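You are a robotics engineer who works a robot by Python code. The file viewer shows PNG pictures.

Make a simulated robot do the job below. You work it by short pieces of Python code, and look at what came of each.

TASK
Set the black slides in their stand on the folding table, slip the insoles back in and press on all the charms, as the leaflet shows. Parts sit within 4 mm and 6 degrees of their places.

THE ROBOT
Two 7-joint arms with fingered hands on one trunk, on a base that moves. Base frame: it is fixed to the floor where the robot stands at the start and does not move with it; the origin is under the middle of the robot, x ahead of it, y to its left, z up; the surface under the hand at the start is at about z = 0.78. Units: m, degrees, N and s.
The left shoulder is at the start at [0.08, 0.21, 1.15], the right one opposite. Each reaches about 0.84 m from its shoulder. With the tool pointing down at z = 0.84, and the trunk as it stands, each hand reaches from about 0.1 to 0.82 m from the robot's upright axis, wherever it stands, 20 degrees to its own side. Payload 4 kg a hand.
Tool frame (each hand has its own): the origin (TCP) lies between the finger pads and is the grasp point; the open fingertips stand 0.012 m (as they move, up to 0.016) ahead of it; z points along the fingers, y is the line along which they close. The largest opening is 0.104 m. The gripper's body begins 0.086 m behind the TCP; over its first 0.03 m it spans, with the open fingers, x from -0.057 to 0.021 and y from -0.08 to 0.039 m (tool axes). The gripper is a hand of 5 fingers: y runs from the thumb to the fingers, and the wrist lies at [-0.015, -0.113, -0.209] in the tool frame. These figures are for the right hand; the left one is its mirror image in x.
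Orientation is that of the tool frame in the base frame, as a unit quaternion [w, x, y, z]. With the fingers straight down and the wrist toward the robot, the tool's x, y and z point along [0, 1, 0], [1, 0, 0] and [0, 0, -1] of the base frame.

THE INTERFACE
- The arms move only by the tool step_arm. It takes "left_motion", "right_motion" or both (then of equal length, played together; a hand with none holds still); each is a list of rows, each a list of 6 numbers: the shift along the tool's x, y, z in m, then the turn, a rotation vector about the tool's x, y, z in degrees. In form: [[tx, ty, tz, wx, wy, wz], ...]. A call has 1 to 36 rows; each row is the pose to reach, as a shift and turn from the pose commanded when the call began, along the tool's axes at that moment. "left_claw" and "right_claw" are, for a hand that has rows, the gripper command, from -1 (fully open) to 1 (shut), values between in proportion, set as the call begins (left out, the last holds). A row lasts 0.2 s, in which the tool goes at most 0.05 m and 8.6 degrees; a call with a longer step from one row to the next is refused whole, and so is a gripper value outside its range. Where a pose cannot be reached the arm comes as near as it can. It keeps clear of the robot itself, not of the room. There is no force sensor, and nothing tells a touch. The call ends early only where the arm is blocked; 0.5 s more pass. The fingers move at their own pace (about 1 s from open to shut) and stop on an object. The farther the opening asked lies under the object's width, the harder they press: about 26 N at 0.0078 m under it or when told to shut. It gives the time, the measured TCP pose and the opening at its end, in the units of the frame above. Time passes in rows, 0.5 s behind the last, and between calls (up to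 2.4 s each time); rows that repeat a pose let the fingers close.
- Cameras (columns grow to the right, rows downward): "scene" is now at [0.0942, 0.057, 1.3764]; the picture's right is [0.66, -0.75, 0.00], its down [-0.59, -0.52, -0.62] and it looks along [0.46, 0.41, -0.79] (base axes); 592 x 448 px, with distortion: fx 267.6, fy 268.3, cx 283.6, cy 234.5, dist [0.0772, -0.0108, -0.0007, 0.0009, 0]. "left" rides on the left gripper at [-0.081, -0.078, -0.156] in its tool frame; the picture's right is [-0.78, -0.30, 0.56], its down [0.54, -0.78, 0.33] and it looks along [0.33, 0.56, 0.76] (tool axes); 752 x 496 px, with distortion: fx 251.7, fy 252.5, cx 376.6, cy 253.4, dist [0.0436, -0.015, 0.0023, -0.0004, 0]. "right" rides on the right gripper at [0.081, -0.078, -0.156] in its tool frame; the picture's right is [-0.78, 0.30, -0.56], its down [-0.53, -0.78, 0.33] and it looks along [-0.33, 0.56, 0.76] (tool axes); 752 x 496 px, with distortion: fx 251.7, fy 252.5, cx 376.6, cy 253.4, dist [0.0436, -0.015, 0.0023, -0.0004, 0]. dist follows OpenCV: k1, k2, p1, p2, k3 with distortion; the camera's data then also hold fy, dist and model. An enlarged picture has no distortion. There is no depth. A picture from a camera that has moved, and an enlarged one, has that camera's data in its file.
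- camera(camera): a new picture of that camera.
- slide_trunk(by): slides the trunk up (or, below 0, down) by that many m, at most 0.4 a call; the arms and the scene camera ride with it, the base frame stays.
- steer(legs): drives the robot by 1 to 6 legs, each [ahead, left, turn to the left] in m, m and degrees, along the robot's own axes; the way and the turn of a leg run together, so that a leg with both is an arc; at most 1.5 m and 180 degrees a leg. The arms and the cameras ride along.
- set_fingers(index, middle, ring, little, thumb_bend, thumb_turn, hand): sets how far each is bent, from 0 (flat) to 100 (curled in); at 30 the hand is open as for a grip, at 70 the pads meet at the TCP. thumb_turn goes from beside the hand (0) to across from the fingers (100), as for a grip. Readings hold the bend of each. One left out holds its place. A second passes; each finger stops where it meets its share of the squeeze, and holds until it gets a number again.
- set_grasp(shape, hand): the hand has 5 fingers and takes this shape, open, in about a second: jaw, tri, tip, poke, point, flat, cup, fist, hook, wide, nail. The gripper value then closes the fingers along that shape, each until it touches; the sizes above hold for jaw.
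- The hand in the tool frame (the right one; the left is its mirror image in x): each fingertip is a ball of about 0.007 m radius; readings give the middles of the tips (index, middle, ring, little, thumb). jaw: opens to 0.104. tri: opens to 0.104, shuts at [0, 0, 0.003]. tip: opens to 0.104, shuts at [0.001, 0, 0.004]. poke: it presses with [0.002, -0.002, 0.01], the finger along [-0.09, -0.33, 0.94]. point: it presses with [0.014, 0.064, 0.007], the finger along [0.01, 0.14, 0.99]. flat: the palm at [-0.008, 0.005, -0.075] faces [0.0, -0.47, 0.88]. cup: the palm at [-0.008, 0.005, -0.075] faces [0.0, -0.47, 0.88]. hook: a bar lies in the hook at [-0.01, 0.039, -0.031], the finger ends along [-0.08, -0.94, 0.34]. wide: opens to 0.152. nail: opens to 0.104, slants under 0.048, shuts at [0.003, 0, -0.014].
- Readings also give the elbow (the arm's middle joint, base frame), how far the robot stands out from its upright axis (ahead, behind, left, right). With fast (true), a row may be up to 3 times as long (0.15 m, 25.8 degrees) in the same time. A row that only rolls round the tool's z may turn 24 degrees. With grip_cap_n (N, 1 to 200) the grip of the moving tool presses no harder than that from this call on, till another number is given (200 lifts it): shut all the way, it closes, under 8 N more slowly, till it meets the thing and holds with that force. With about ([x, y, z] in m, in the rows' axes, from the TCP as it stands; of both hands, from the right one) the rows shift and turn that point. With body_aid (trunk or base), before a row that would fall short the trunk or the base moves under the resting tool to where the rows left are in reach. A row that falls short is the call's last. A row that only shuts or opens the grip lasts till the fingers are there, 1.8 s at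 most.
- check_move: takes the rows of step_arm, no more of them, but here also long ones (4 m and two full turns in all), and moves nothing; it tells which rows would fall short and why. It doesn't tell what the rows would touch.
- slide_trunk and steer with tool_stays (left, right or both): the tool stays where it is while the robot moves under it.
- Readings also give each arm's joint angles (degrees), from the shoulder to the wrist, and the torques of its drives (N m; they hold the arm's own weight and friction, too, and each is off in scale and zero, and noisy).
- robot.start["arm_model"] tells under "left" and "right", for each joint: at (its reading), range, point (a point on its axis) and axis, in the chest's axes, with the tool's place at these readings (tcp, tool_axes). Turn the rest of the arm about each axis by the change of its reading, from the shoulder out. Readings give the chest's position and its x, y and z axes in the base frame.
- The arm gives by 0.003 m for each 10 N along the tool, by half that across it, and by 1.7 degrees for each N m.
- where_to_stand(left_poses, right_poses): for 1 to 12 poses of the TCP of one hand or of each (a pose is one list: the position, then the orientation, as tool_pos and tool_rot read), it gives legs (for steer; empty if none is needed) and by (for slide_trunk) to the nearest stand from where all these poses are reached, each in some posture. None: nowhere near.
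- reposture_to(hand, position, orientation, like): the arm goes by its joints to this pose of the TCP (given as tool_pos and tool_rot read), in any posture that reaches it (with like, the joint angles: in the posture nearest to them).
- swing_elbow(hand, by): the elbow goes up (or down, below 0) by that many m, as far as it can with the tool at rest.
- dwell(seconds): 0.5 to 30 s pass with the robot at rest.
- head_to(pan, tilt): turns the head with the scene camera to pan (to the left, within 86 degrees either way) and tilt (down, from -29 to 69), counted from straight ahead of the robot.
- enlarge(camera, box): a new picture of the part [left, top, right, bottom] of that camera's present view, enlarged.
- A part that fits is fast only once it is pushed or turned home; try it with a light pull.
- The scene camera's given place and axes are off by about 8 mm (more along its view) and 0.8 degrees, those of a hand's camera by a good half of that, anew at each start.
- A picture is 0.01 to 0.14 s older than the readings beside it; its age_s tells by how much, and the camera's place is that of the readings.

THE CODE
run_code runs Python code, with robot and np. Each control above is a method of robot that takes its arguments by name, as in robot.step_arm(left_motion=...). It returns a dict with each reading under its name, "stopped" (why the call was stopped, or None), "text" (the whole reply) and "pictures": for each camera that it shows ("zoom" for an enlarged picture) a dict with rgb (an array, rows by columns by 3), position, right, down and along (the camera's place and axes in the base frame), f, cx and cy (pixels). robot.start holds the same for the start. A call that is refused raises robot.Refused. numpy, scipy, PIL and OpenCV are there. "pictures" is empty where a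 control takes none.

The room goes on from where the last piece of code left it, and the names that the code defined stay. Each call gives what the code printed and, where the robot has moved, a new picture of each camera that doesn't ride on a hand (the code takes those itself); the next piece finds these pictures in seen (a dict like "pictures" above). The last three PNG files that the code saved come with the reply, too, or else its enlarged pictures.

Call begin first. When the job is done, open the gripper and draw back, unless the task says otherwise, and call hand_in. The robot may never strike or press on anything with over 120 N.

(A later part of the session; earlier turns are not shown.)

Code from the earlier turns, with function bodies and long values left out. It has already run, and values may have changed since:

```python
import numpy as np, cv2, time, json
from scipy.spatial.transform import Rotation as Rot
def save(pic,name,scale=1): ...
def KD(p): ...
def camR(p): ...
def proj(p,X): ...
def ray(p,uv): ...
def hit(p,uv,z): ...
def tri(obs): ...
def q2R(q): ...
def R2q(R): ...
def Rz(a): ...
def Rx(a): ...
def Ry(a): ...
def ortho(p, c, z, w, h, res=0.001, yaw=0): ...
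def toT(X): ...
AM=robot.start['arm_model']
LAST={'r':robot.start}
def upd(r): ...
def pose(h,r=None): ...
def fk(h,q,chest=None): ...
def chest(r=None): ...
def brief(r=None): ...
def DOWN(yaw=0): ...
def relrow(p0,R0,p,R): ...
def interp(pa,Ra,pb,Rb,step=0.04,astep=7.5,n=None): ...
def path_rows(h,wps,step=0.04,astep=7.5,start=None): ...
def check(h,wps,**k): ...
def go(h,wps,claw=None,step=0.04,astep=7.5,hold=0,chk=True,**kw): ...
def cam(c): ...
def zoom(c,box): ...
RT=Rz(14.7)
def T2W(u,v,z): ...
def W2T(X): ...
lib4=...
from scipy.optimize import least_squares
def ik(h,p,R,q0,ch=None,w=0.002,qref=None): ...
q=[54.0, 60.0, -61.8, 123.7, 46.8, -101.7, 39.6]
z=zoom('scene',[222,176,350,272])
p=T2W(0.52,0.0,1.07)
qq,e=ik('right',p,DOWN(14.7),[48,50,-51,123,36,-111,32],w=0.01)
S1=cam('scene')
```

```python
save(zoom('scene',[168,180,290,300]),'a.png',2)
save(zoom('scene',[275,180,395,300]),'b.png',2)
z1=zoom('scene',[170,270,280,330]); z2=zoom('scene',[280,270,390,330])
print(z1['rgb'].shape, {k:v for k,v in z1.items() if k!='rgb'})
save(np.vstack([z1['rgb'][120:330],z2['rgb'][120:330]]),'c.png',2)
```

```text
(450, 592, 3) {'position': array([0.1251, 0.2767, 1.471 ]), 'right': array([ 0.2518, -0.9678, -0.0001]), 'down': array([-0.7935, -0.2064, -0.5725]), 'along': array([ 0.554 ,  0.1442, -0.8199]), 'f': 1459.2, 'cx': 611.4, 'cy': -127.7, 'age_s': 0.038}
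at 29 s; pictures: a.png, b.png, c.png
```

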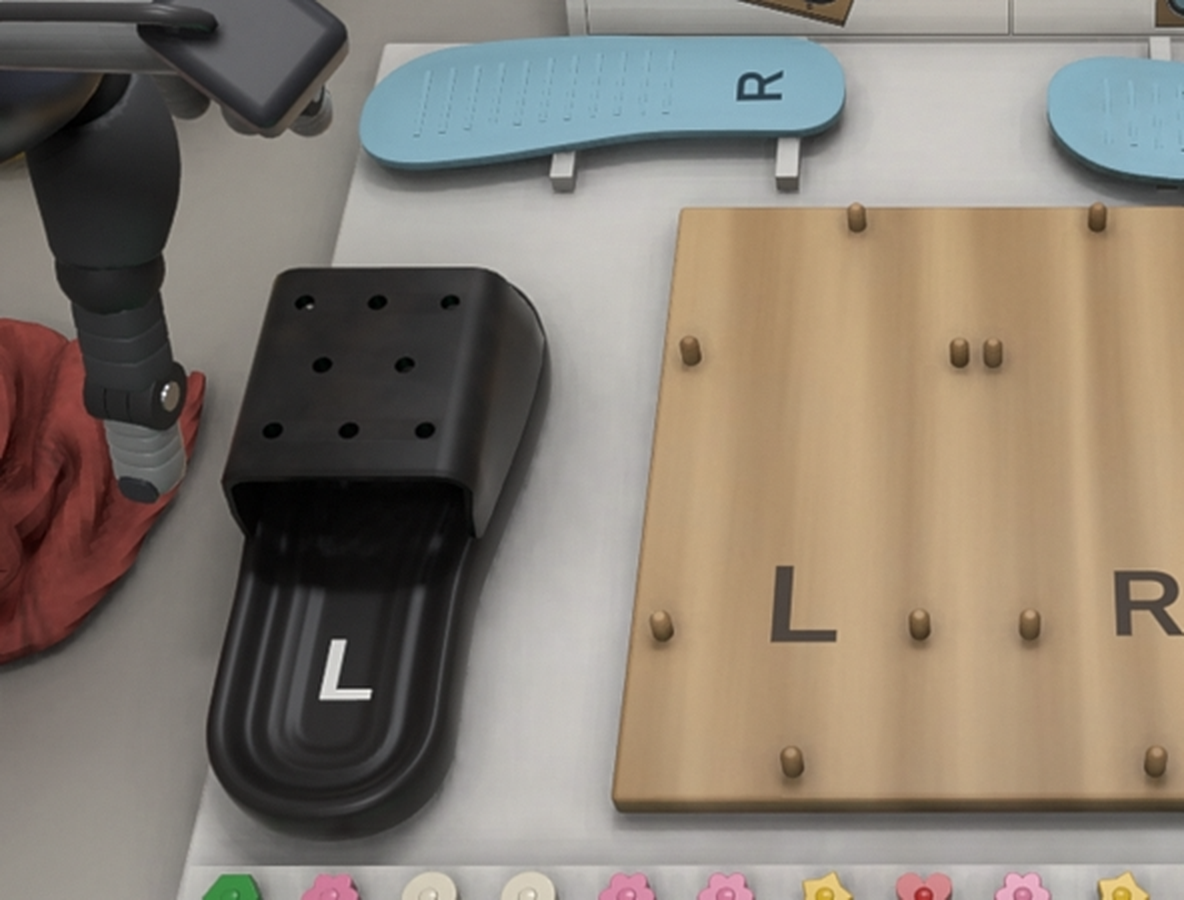

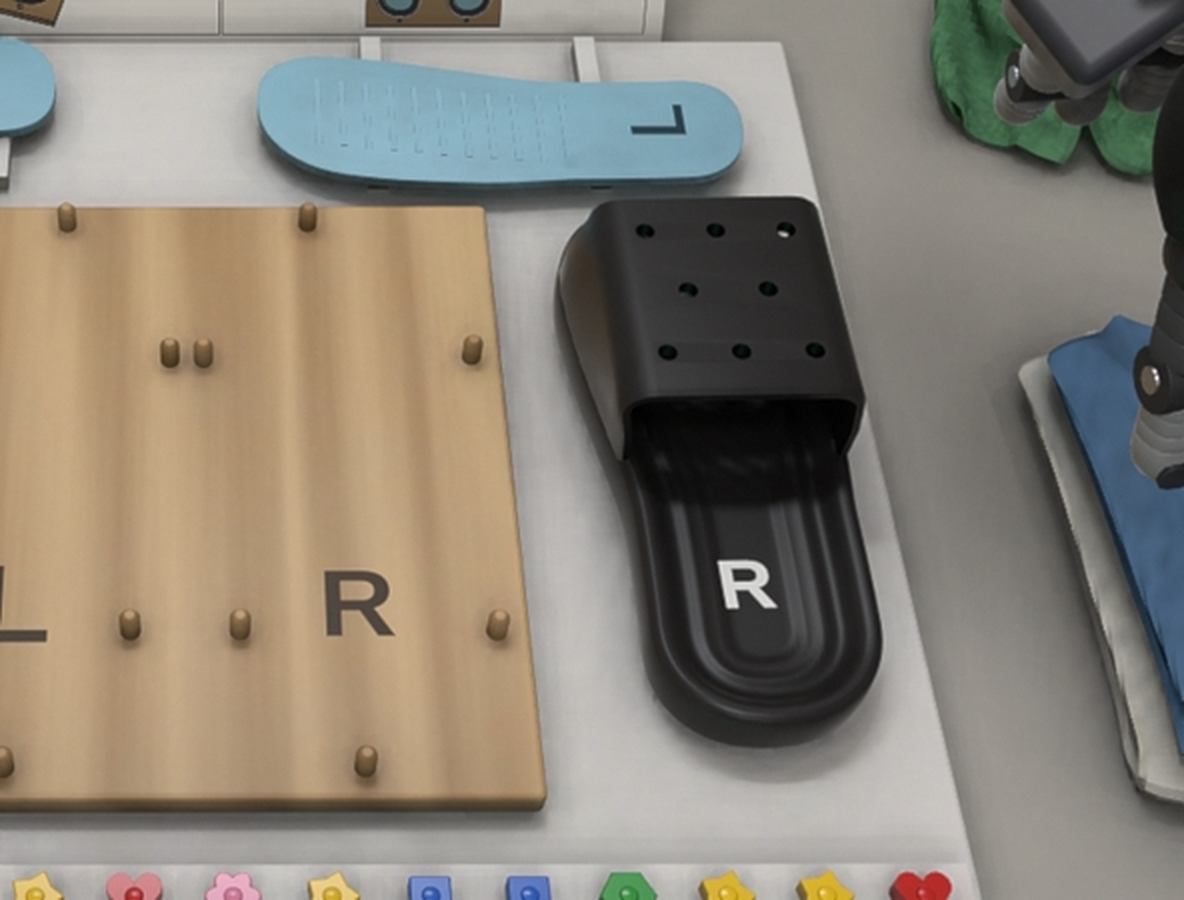

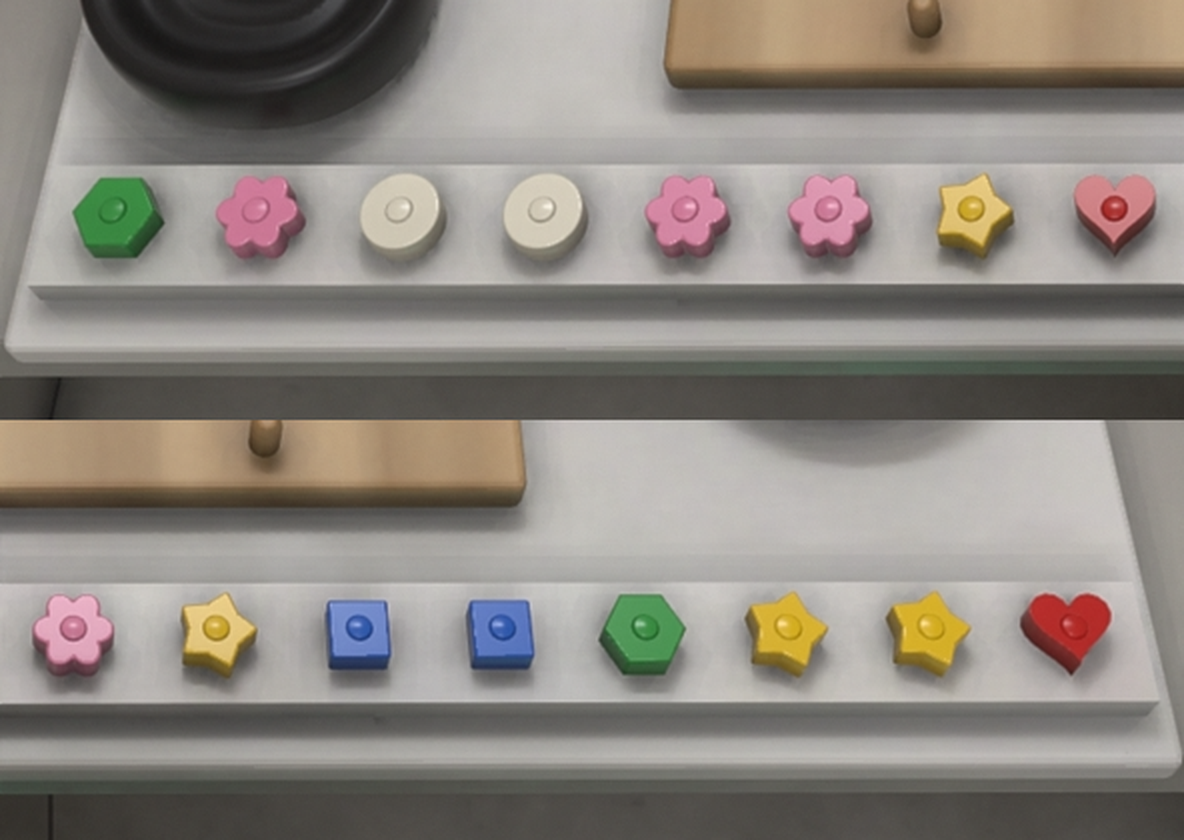

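```python
for i in range(5):
    t0=time.time(); r=upd(robot.dwell(seconds=0.5)); t1=time.time(); c=cam('right'); t2=time.time(); z=zoom('right',[100,150,300,300]); t3=time.time()
    p,R=pose('right'); pf,Rf,_=fk('right',r['right_joint angles'],chest())
    print(r['clock'],p,r['right_tool_rot'],pose('left')[0],r['chest position'],R.T@(c['position']-p),(pf-p)*1000, round(t1-t0,2),round(t2-t1,2),round(t3-t2,2),z['rgb'].shape)
save(c,'a.png',1.5)
```

```text
29.9 [0.503  0.1322 1.0704] [-0.001, 0.61, 0.792, 0.001] [0.3947 0.5491 1.0707] [0.0191, 0.2504, 1.2481] [ 0.0818 -0.078  -0.1557] [-2.615  -1.0832 -0.8011] 0.44 1.24 0.92 (497, 752, 3)
30.4 [0.503  0.1322 1.0704] [-0.001, 0.61, 0.792, 0.001] [0.3947 0.5491 1.0707] [0.0191, 0.2504, 1.2481] [ 0.0818 -0.078  -0.1557] [-2.615  -1.0832 -0.8011] 0.39 1.0 0.9 (497, 752, 3)
31.0 [0.503  0.1322 1.0704] [-0.001, 0.61, 0.792, 0.001] [0.3947 0.5491 1.0707] [0.0191, 0.2504, 1.2481] [ 0.0818 -0.078  -0.1557] [-2.615  -1.0832 -0.8011] 0.38 1.02 0.8 (497, 752, 3)
31.5 [0.503  0.1322 1.0704] [-0.001, 0.61, 0.792, 0.001] [0.3947 0.5491 1.0707] [0.0191, 0.2504, 1.2481] [ 0.0818 -0.078  -0.1557] [-2.615  -1.0832 -0.8011] 0.48 1.15 0.84 (497, 752, 3)
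32.0 [0.503  0.1322 1.0704] [-0.001, 0.61, 0.792, 0.001] [0.3947 0.5491 1.0707] [0.0191, 0.2504, 1.2481] [ 0.0818 -0.078  -0.1557] [-2.615  -1.0832 -0.8011] 0.55 1.26 0.89 (497, 752, 3)
at 32 s; pictures: scene, a.png
```

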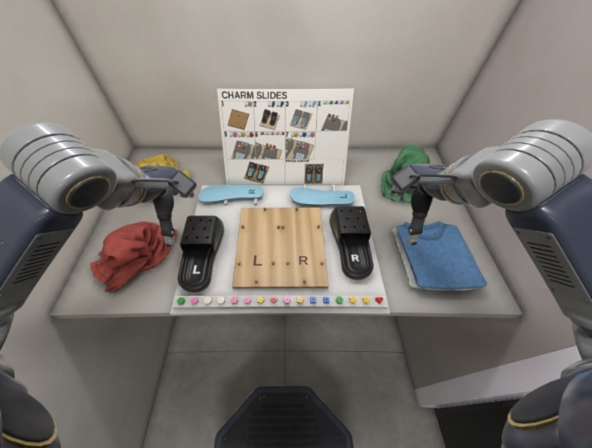

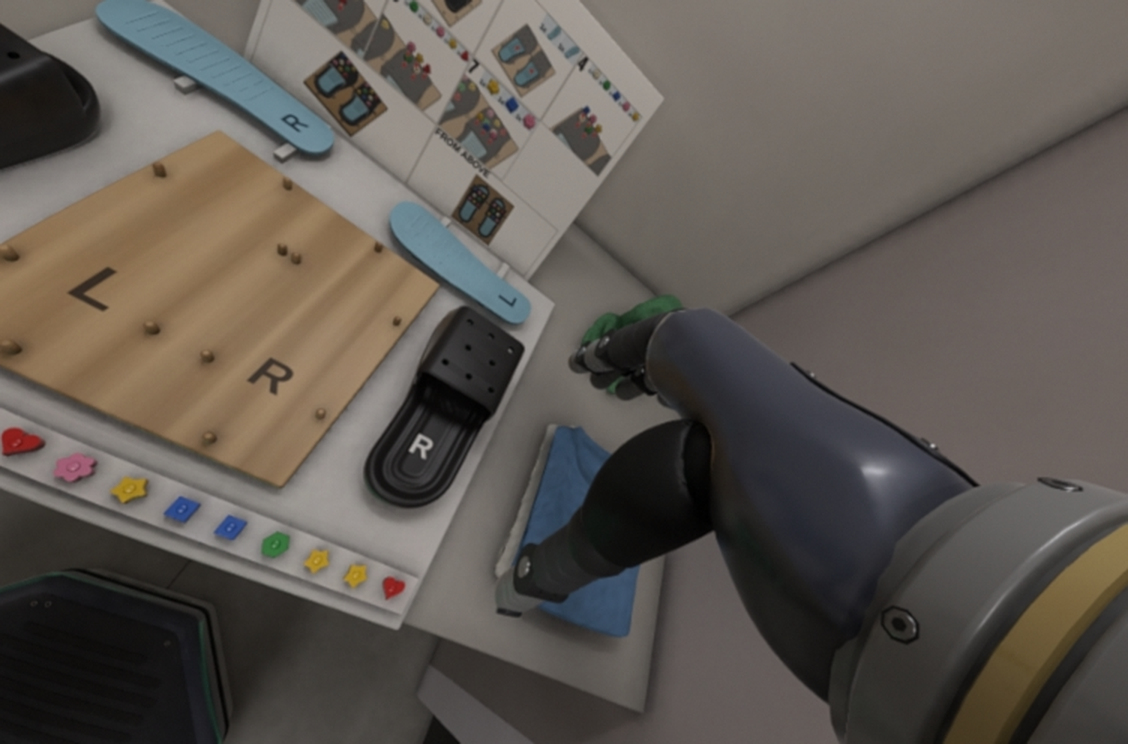

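```python
lib5 = r'''
import pickle
VIEWS={}
def grab(c,name=None,n=3,boxes=None):
    full=cam(c); H,W=full['rgb'].shape[:2]; tiles=[]
    if boxes is None:
        boxes=[]
        bw,bh=W/n*1.08,H/n*1.08
        for j in range(n):
            for i in range(n):
                if c=='right' and i==n-1 and j==n-1: continue
                if c=='left' and i==0 and j==n-1: continue
                x=(W-bw)*i/(n-1); y=(H-bh)*j/(n-1); boxes.append([x,y,x+bw,y+bh])
    for b in boxes: tiles.append(zoom(c,b))
    v=dict(full); v['tiles']=tiles; v['cam']=c; v['read']={k:x for k,x in LAST['r'].items() if k not in('pictures','text')}
    v['pos0']=np.array(full['position']); v['R0']=camR(full)
    if name: VIEWS[name]=v
    return v
def setpose(v,p,R):
    for t in [v]+v.get('tiles',[]):
        t['position']=np.array(p); t['right'],t['down'],t['along']=R[:,0].copy(),R[:,1].copy(),R[:,2].copy()
def sample(v,X):
    out=None; best=None
    for k,t in enumerate([v]+v.get('tiles',[])):
        uv=proj(t,X).astype(np.float32); H,W=t['rgb'].shape[:2]
        m=np.minimum(np.minimum(uv[...,0],W-1-uv[...,0]),np.minimum(uv[...,1],H-1-uv[...,1]))
        sc=np.where(m>1,t['f']+np.minimum(m,200)*0.3,-1)
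        if k>0 and not (sc>best).any(): continue
        im=cv2.remap(t['rgb'],uv[...,0],uv[...,1],cv2.INTER_CUBIC)
        if out is None: out=im; best=sc
        else:
            w=sc>best; out[w]=im[w]; best=np.maximum(best,sc)
    return out
def plane_grid(c,ex,ey,w,h,res):
    nx=int(round(w/res)); ny=int(round(h/res))
    a,b=np.meshgrid((np.arange(nx)-(nx-1)/2)*res,(np.arange(ny)-(ny-1)/2)*res)
    return np.asarray(c)+a[...,None]*np.asarray(ex)+b[...,None]*np.asarray(ey)
def top(v,u,vv,z,w,h,res):
    return sample(v,plane_grid(T2W(u,vv,z),-RT[:,1],-RT[:,0],w,h,res))
def TR(yaw=0,pitch=0,roll=0):
    # tool down, in the table frame; pitch>0 tips the fingers forward; roll>0 tips them to the left
    return RT@Rz(yaw)@Ry(-pitch)@Rx(roll)@DOWN(0)
def wall():
    r=LAST['r']; o=r['stands out']; b=W2T([r['robot x, y, heading'][0],r['robot x, y, heading'][1],0])
    return round(0.82-b[1]-o[2],3),round(b[1]-o[3]+0.37,3)
'''
open('lib5.py','w').write(lib5); exec(lib5)
grab('scene','s0',n=4); grab('right','r0'); grab('left','l0')
RV=[(0.55,0.10,0.97,0,0,0),(0.68,0.10,0.97,0,10,0),(0.66,0.14,0.97,10,35,0),(0.60,0.20,0.97,30,10,0)]
for i,(u,v,z,a,b,c) in enumerate(RV):
    go('right',[(T2W(u,v,z),TR(a,b,c))],hold=1); print(wall(),LAST['r']['right_joint angles'],LAST['r']['right_elbow'])
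    grab('right','r%d'%(i+1))
save(np.vstack([np.hstack([VIEWS['r1']['rgb'],VIEWS['r2']['rgb']]),np.hstack([VIEWS['r3']['rgb'],VIEWS['r4']['rgb']])]),'a.png')
```

```text
!! right stopped None err mm [ 2.4 -4.2  2.5]
(np.float64(0.082), np.float64(0.143)) [47.0, 49.6, -79.1, 115.0, 24.9, -90.8, 49.5] [0.3272, -0.0723, 1.0513]
!! right stopped None err mm [-4.1  5.1 -2. ]
(np.float64(0.082), np.float64(0.164)) [35.6, 54.5, -74.5, 92.7, 19.1, -72.1, 48.6] [0.3641, -0.0368, 1.0734]
(np.float64(0.082), np.float64(0.165)) [52.4, 37.5, -90.3, 102.4, -13.7, -44.4, 54.6] [0.2801, -0.06, 1.0108]
(np.float64(0.081), np.float64(0.144)) [38.9, 61.6, -87.0, 102.8, 36.9, -59.0, 36.2] [0.3778, -0.0616, 1.1068]
at 37 s; pictures: scene, a.png
```

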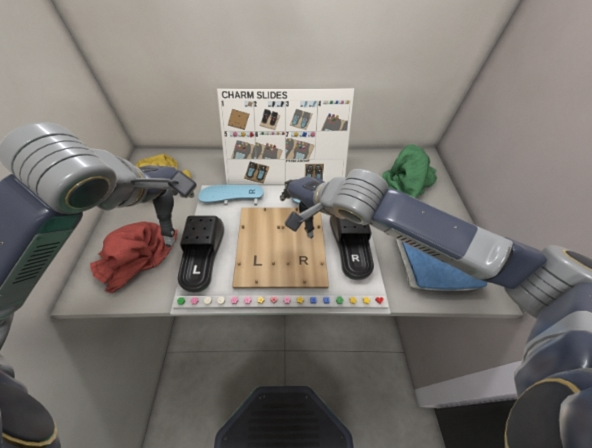

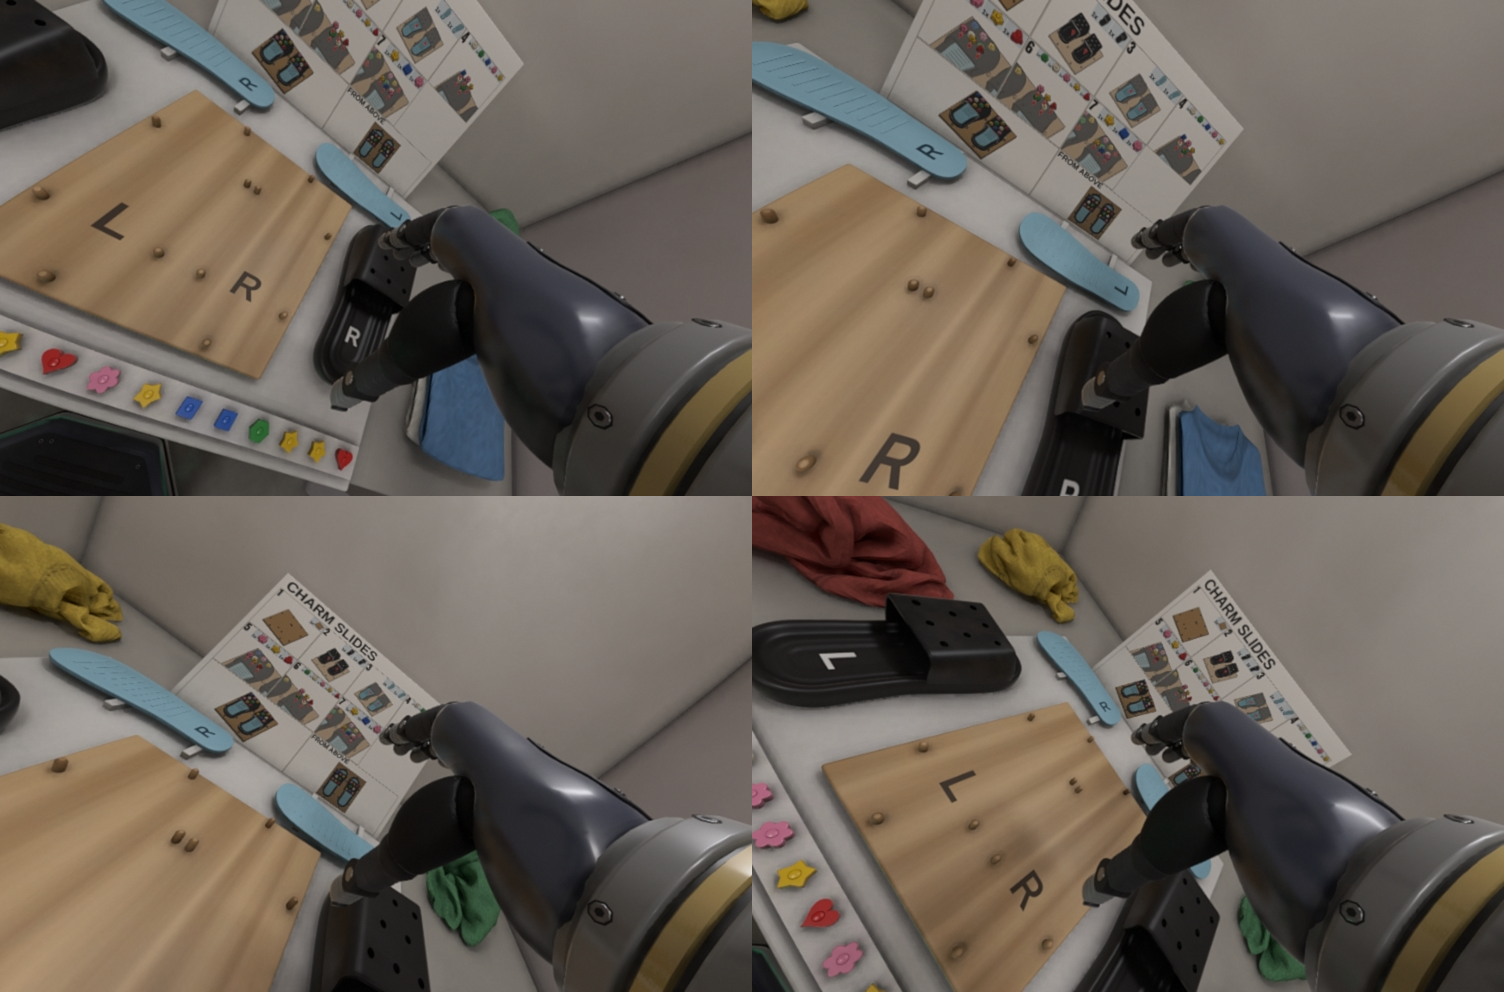

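```python
for n in ['r0','r1','r2','r3','r4']:
    v=VIEWS[n]; r=v['read']; p,R=pose('right',r); pf,Rf,_=fk('right',r['right_joint angles'],chest(r))
    print(n,W2T(p),R.T@(v['position']-p),W2T(pf-p)*1000,r['chest position'],r['chest axes'][2],r['robot x, y, heading'],W2T(pose('left',r)[0]))
go('right',[(T2W(0.48,0.10,0.97),TR(45,0,0))],hold=0)
for i in range(4):
    r=LAST['r']; p,R=pose('right'); pf,Rf,_=fk('right',r['right_joint angles'],chest(r))
    print(r['clock'],W2T(p),W2T(pf-p)*1000,r['right_joint angles'],r['chest position'],r['chest axes'][2],Rot.from_matrix(TR(45).T@R).as_rotvec(degrees=True))
    upd(robot.dwell(seconds=0.5))
```

```text
r0 [0.5201 0.0002 1.0704] [ 0.0818 -0.078  -0.1557] [-2.8043 -0.3842 -0.8011] [0.0191, 0.2504, 1.2481] [0.0021, 0.0005, 1.0] [0.0186, 0.2484, 14.6] [0.5211 0.431  1.0707]
r1 [0.5512 0.0953 0.9725] [ 0.0819 -0.0774 -0.1549] [-2.0529 -0.8277  0.5262] [0.0199, 0.2493, 1.2477] [0.002, 0.0006, 1.0] [0.0186, 0.2484, 14.6] [0.5209 0.4311 1.0708]
r2 [0.6774 0.106  0.968 ] [ 0.0813 -0.0768 -0.1543] [-2.014  -0.6237  1.0672] [0.0193, 0.2508, 1.2494] [0.0022, 0.0008, 1.0] [0.0186, 0.2484, 14.6] [0.5207 0.4313 1.0708]
r3 [0.6615 0.1393 0.9691] [ 0.0814 -0.0771 -0.1562] [-2.135  -1.0098  2.1714] [0.0194, 0.2509, 1.2495] [0.0022, 0.0009, 1.0] [0.0186, 0.2484, 14.6] [0.5214 0.4313 1.0706]
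r4 [0.6012 0.1992 0.9716] [ 0.0799 -0.0763 -0.156 ] [-1.7465 -0.675   1.1161] [0.0196, 0.2513, 1.2495] [0.0024, 0.0012, 1.0] [0.0186, 0.2484, 14.6] [0.5216 0.433  1.0686]
!! right stopped None err mm [-4.2 -1.7  0.7]
38.8 [0.4755 0.0994 0.9707] [-1.6324 -0.7776 -0.2144] [69.1, 69.2, -97.1, 122.9, 62.0, -58.4, 11.1] [0.0206, 0.2498, 1.2469] [0.0023, 0.0007, 1.0] [-0.4425  0.1198  0.4414]
39.3 [0.4739 0.1001 0.97  ] [-1.1253 -2.1544  0.7804] [69.2, 69.3, -97.0, 122.8, 62.7, -58.4, 10.3] [0.0202, 0.2494, 1.2469] [0.002, 0.0004, 1.0] [-0.4425  0.1198  0.0796]
39.8 [0.4741 0.1002 0.9705] [-1.021  -1.842   0.8703] [69.1, 69.4, -96.9, 122.8, 62.8, -58.4, 10.3] [0.0203, 0.2495, 1.2469] [0.002, 0.0004, 1.0] [-0.4425  0.1198  0.0796]
40.3 [0.4741 0.1002 0.9704] [-0.9978 -1.8077  0.9312] [69.1, 69.4, -96.9, 122.8, 62.8, -58.4, 10.3] [0.0203, 0.2495, 1.2469] [0.002, 0.0004, 1.0] [-0.4425  0.1198  0.0796]
at 41 s; pictures: scene
```

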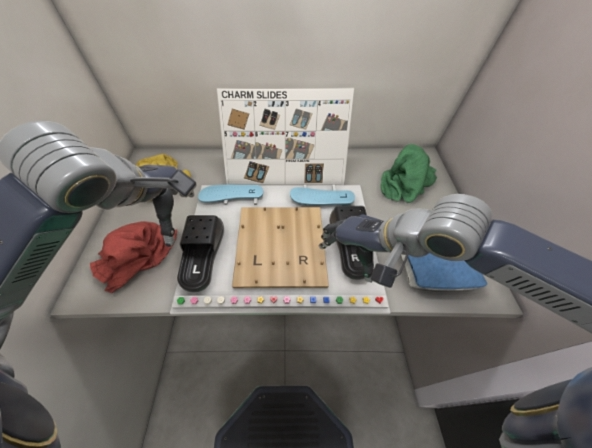

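```python
for i in range(4):
    r=upd(robot.step_arm(right_motion=[[0,0,0,0,0,0]]*2))
    p,R=pose('right'); pf,Rf,_=fk('right',r['right_joint angles'],chest(r))
    print(r['clock'],W2T(p),W2T(pf-p)*1000,r['right_joint angles'],r['chest position'],r['chest axes'][2],Rot.from_matrix(TR(45).T@R).as_rotvec(degrees=True))
print(r['text'][-400:])
```

```text
41.3 [0.4741 0.1002 0.9704] [-1.0314 -1.8273  0.9312] [69.1, 69.4, -96.9, 122.8, 62.8, -58.4, 10.3] [0.0203, 0.2495, 1.2469] [0.0021, 0.0005, 1.0] [-0.4425  0.1198  0.0796]
41.8 [0.4741 0.1002 0.9704] [-1.0314 -1.8273  0.9312] [69.1, 69.4, -96.9, 122.8, 62.8, -58.4, 10.3] [0.0203, 0.2495, 1.2469] [0.0021, 0.0005, 1.0] [-0.4425  0.1198  0.0796]
42.3 [0.4741 0.1002 0.9704] [-1.0048 -1.8342  0.9312] [69.1, 69.4, -96.9, 122.8, 62.8, -58.4, 10.3] [0.0203, 0.2495, 1.2469] [0.002, 0.0005, 1.0] [-0.4425  0.1198  0.0796]
42.8 [0.4741 0.1002 0.9704] [-1.0048 -1.8342  0.9312] [69.1, 69.4, -96.9, 122.8, 62.8, -58.4, 10.3] [0.0203, 0.2495, 1.2469] [0.002, 0.0005, 1.0] [-0.4425  0.1198  0.0796]
.9, -0.2]
right_elbow: [0.2941, -0.1758, 1.1433]
right joints allow a turn about the tool's z of: [70.0, -200.0]
trunk travel left (down, up): [-0.624, 0.216]
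robot x, y, heading: [0.0186, 0.2484, 14.6]
stands out: [0.518, 0.27, 0.502, 0.553]
chest position: [0.0203, 0.2495, 1.2469]
chest axes: [[0.9677, 0.2523, -0.0021], [-0.2523, 0.9677, 0.0001], [0.002, 0.0005, 1.0]]
head pan, tilt: [0.0, 55.0]
at 43 s; pictures: scene
```

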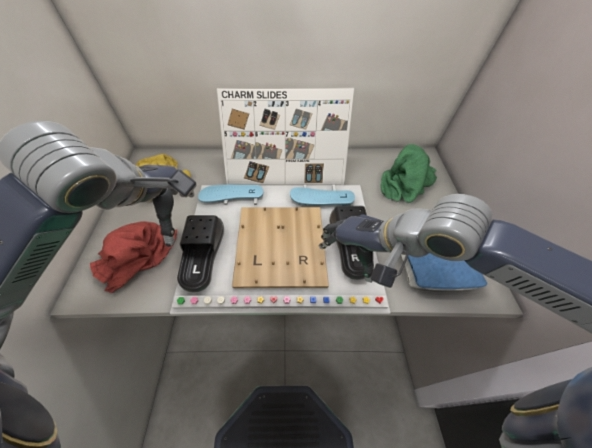

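```python
def gov(h,u,v,z,a=0,b=0,c=0,**k):
    r=go(h,[(T2W(u,v,z),TR(a,b,c))],**k); return r
grab('right','r5')
RV=[(0.62,0.02,0.97,65,0,0),(0.55,0.02,0.98,-20,0,0),(0.50,0.05,1.0,0,-15,15)]
for i,w in enumerate(RV):
    gov('right',*w,hold=1); upd(robot.dwell(seconds=0.7)); print(wall(),LAST['r']['right_joint angles'],LAST['r']['right_elbow'])
    grab('right','r%d'%(i+6))
gov('right',0.52,-0.02,1.03,0,0,0)
save(np.vstack([np.hstack([VIEWS['r5']['rgb'],VIEWS['r6']['rgb']]),np.hstack([VIEWS['r7']['rgb'],VIEWS['r8']['rgb']])]),'a.png')
```

```text
!! right stopped None err mm [ 3.   1.2 -2.7]
(np.float64(0.082), np.float64(0.084)) [53.4, 73.4, -83.7, 76.0, 99.5, -65.7, -49.0] [0.3597, -0.1316, 1.1597]
!! right stopped None err mm [ 3.  -0.4 -1.5]
(np.float64(0.082), np.float64(0.078)) [56.3, 71.3, -92.8, 116.0, 35.3, -87.9, 77.7] [0.3443, -0.14, 1.1554]
(np.float64(0.082), np.float64(0.054)) [66.6, 70.2, -83.5, 116.1, 66.5, -79.6, 53.0] [0.303, -0.1689, 1.1446]
!! right stopped None err mm [-2.1 -2.4  0. ]
at 52 s; pictures: scene, a.png
```

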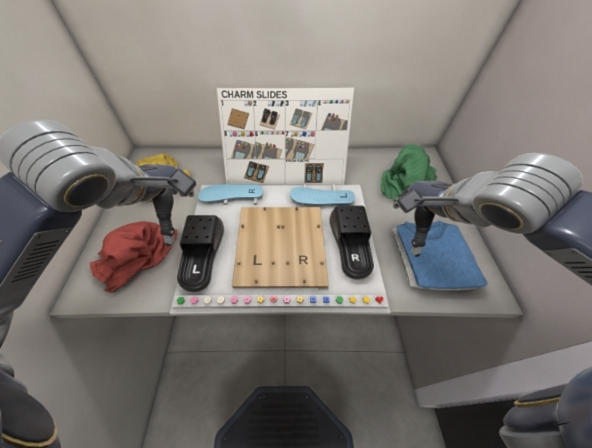

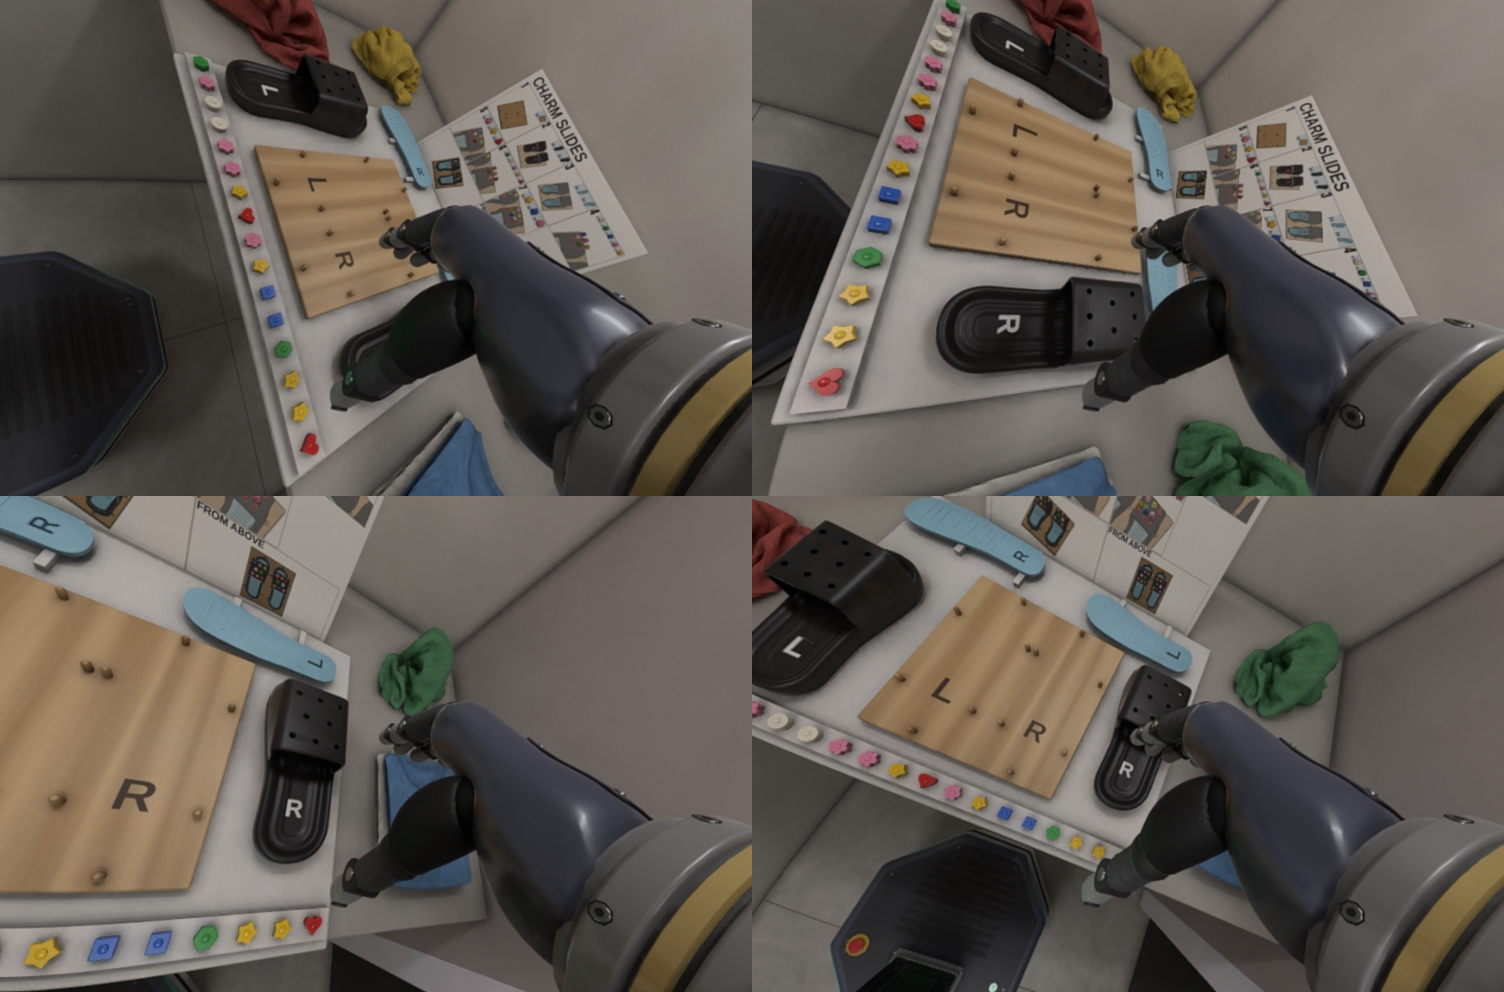

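```python
LV=[(0.55,0.10,0.97,0,0,0),(0.68,0.10,0.97,0,10,0),(0.66,0.14,0.97,10,35,0),(0.60,0.20,0.97,30,10,0),(0.50,0.12,0.97,35,0,0),(0.63,0.04,0.97,60,0,0),(0.55,0.02,0.98,-20,0,0),(0.50,0.05,1.0,0,-15,15)]
for i,(u,v,z,a,b,c) in enumerate(LV):
    gov('left',u,0.472-v,z,-a,b,-c,hold=1); upd(robot.dwell(seconds=0.7)); print(wall(),LAST['r']['left_joint angles'],LAST['r']['left_elbow'])
    grab('left','l%d'%(i+1))
gov('left',0.52,0.49,1.03,0,0,0)
save(np.vstack([np.hstack([VIEWS['l%d'%i]['rgb'] for i in (1,2)]),np.hstack([VIEWS['l%d'%i]['rgb'] for i in (4,6)])]),'a.png')
pickle.dump(VIEWS,open('views.pkl','wb'))
```

```text
(np.float64(0.126), np.float64(0.037)) [47.1, 48.0, -79.6, 115.5, 23.2, -91.3, 49.2] [0.1288, 0.6766, 1.0488]
(np.float64(0.14), np.float64(0.036)) [36.7, 54.0, -73.2, 92.5, 19.9, -71.4, 46.6] [0.1773, 0.6712, 1.0682]
(np.float64(0.151), np.float64(0.036)) [52.7, 35.3, -89.2, 102.8, -14.4, -44.5, 52.6] [0.0892, 0.6389, 1.0034]
(np.float64(0.123), np.float64(0.037)) [39.4, 59.7, -86.4, 103.4, 35.3, -59.2, 35.4] [0.1762, 0.6945, 1.0975]
(np.float64(0.058), np.float64(0.037)) [60.8, 63.2, -93.7, 120.8, 49.3, -66.4, 25.8] [0.093, 0.7359, 1.1138]
(np.float64(0.068), np.float64(0.037)) [51.5, 71.3, -81.2, 78.5, 92.5, -64.6, -39.8] [0.1388, 0.7372, 1.1525]
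!! left stopped None err mm [3.1 1.3 1.6]
(np.float64(0.061), np.float64(0.037)) [56.1, 67.4, -89.4, 115.7, 33.7, -90.8, 74.1] [0.1165, 0.7439, 1.1351]
(np.float64(0.041), np.float64(0.037)) [66.4, 65.3, -80.4, 116.1, 63.9, -83.9, 50.6] [0.0635, 0.7426, 1.1224]
!! left stopped None err mm [ 1.9 -0.9  3.4]
at 72 s; pictures: scene, a.png
```

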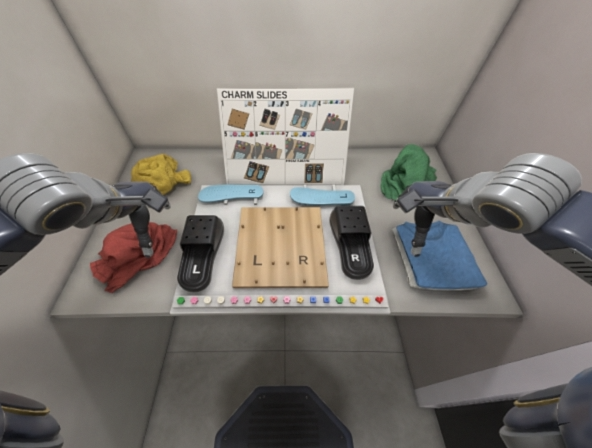

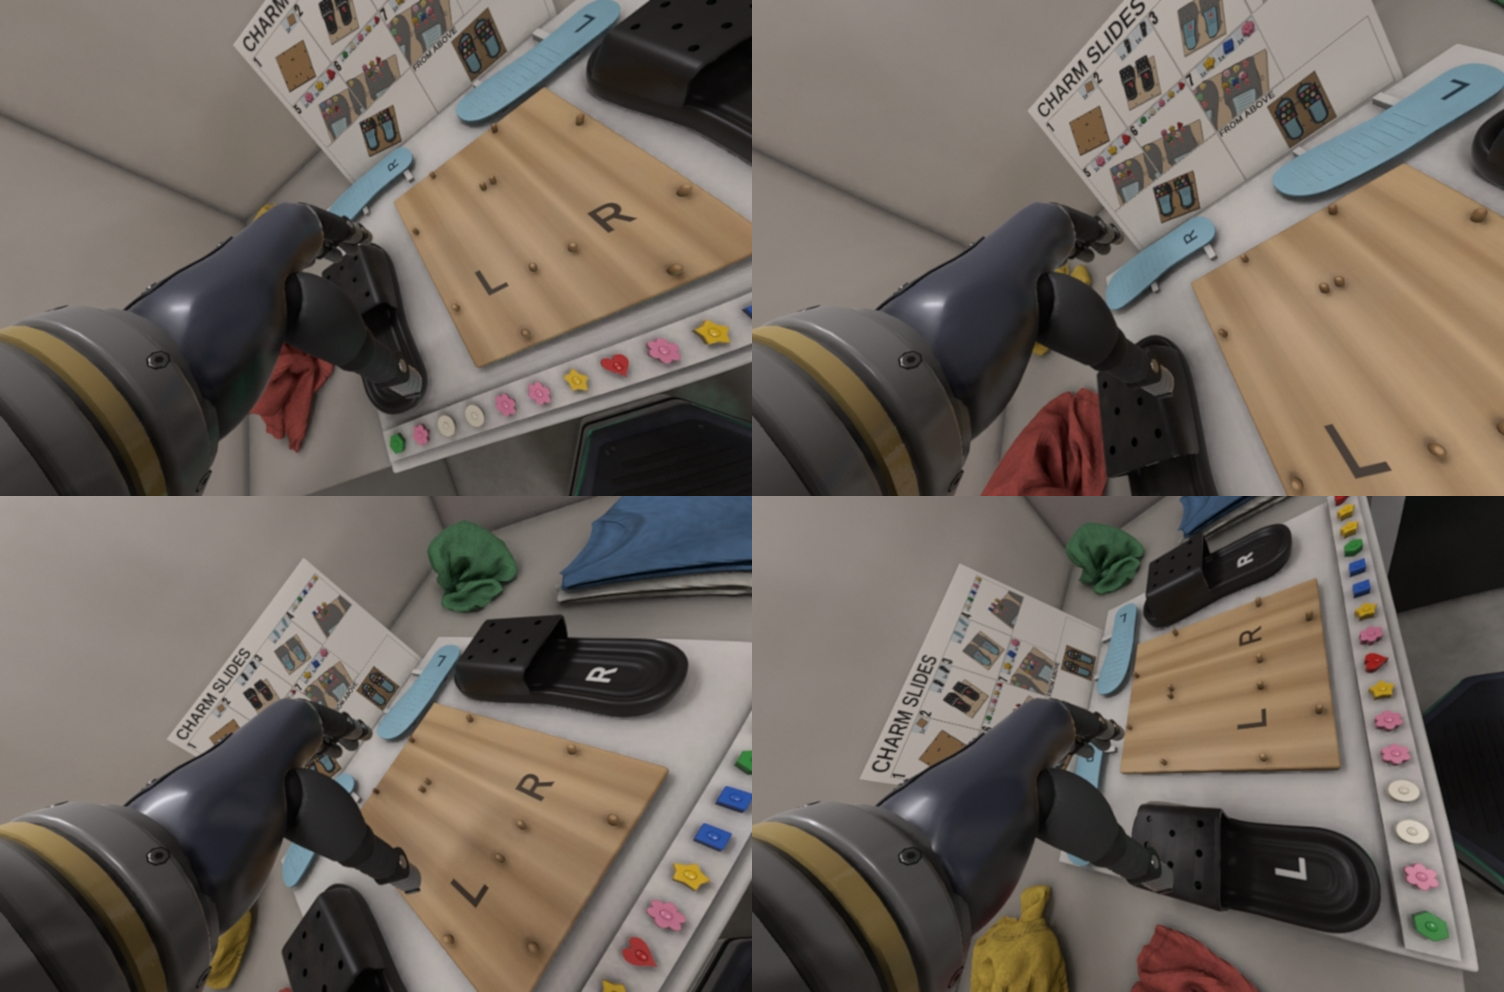

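```python
upd(robot.swing_elbow(hand='right',by=-0.08)); upd(robot.swing_elbow(hand='left',by=-0.07)); brief(); print(wall())
ims=[top(VIEWS[n],0.64,0.236,0.802,0.62,0.48,0.0005) for n in ['s0','r8','l8']]
for n,i in zip('abc',ims): save(i,n+'.png')
```

```text
t=74.1 stopped=None base=[0.0186, 0.2484, 14.6] chestz=1.250 out=[0.517, 0.27, 0.523, 0.539]
 left p=[0.3811, 0.6034, 1.0322] q=[-0.001, 0.611, 0.792, -0.002] open=0.1035 J=[69.3, 56.0, -70.9, 122.8, 44.3, -92.4, 34.0] el=[0.05, 0.7183, 1.0808]
 right p=[0.5068, 0.1112, 1.0302] q=[-0.002, 0.609, 0.793, -0.001] open=0.1037 J=[72.4, 60.1, -75.0, 122.9, 47.1, -88.0, 35.9] el=[0.2708, -0.1639, 1.097]
(np.float64(0.061), np.float64(0.067))
at 74 s; pictures: scene, a.png, b.png, c.png
```

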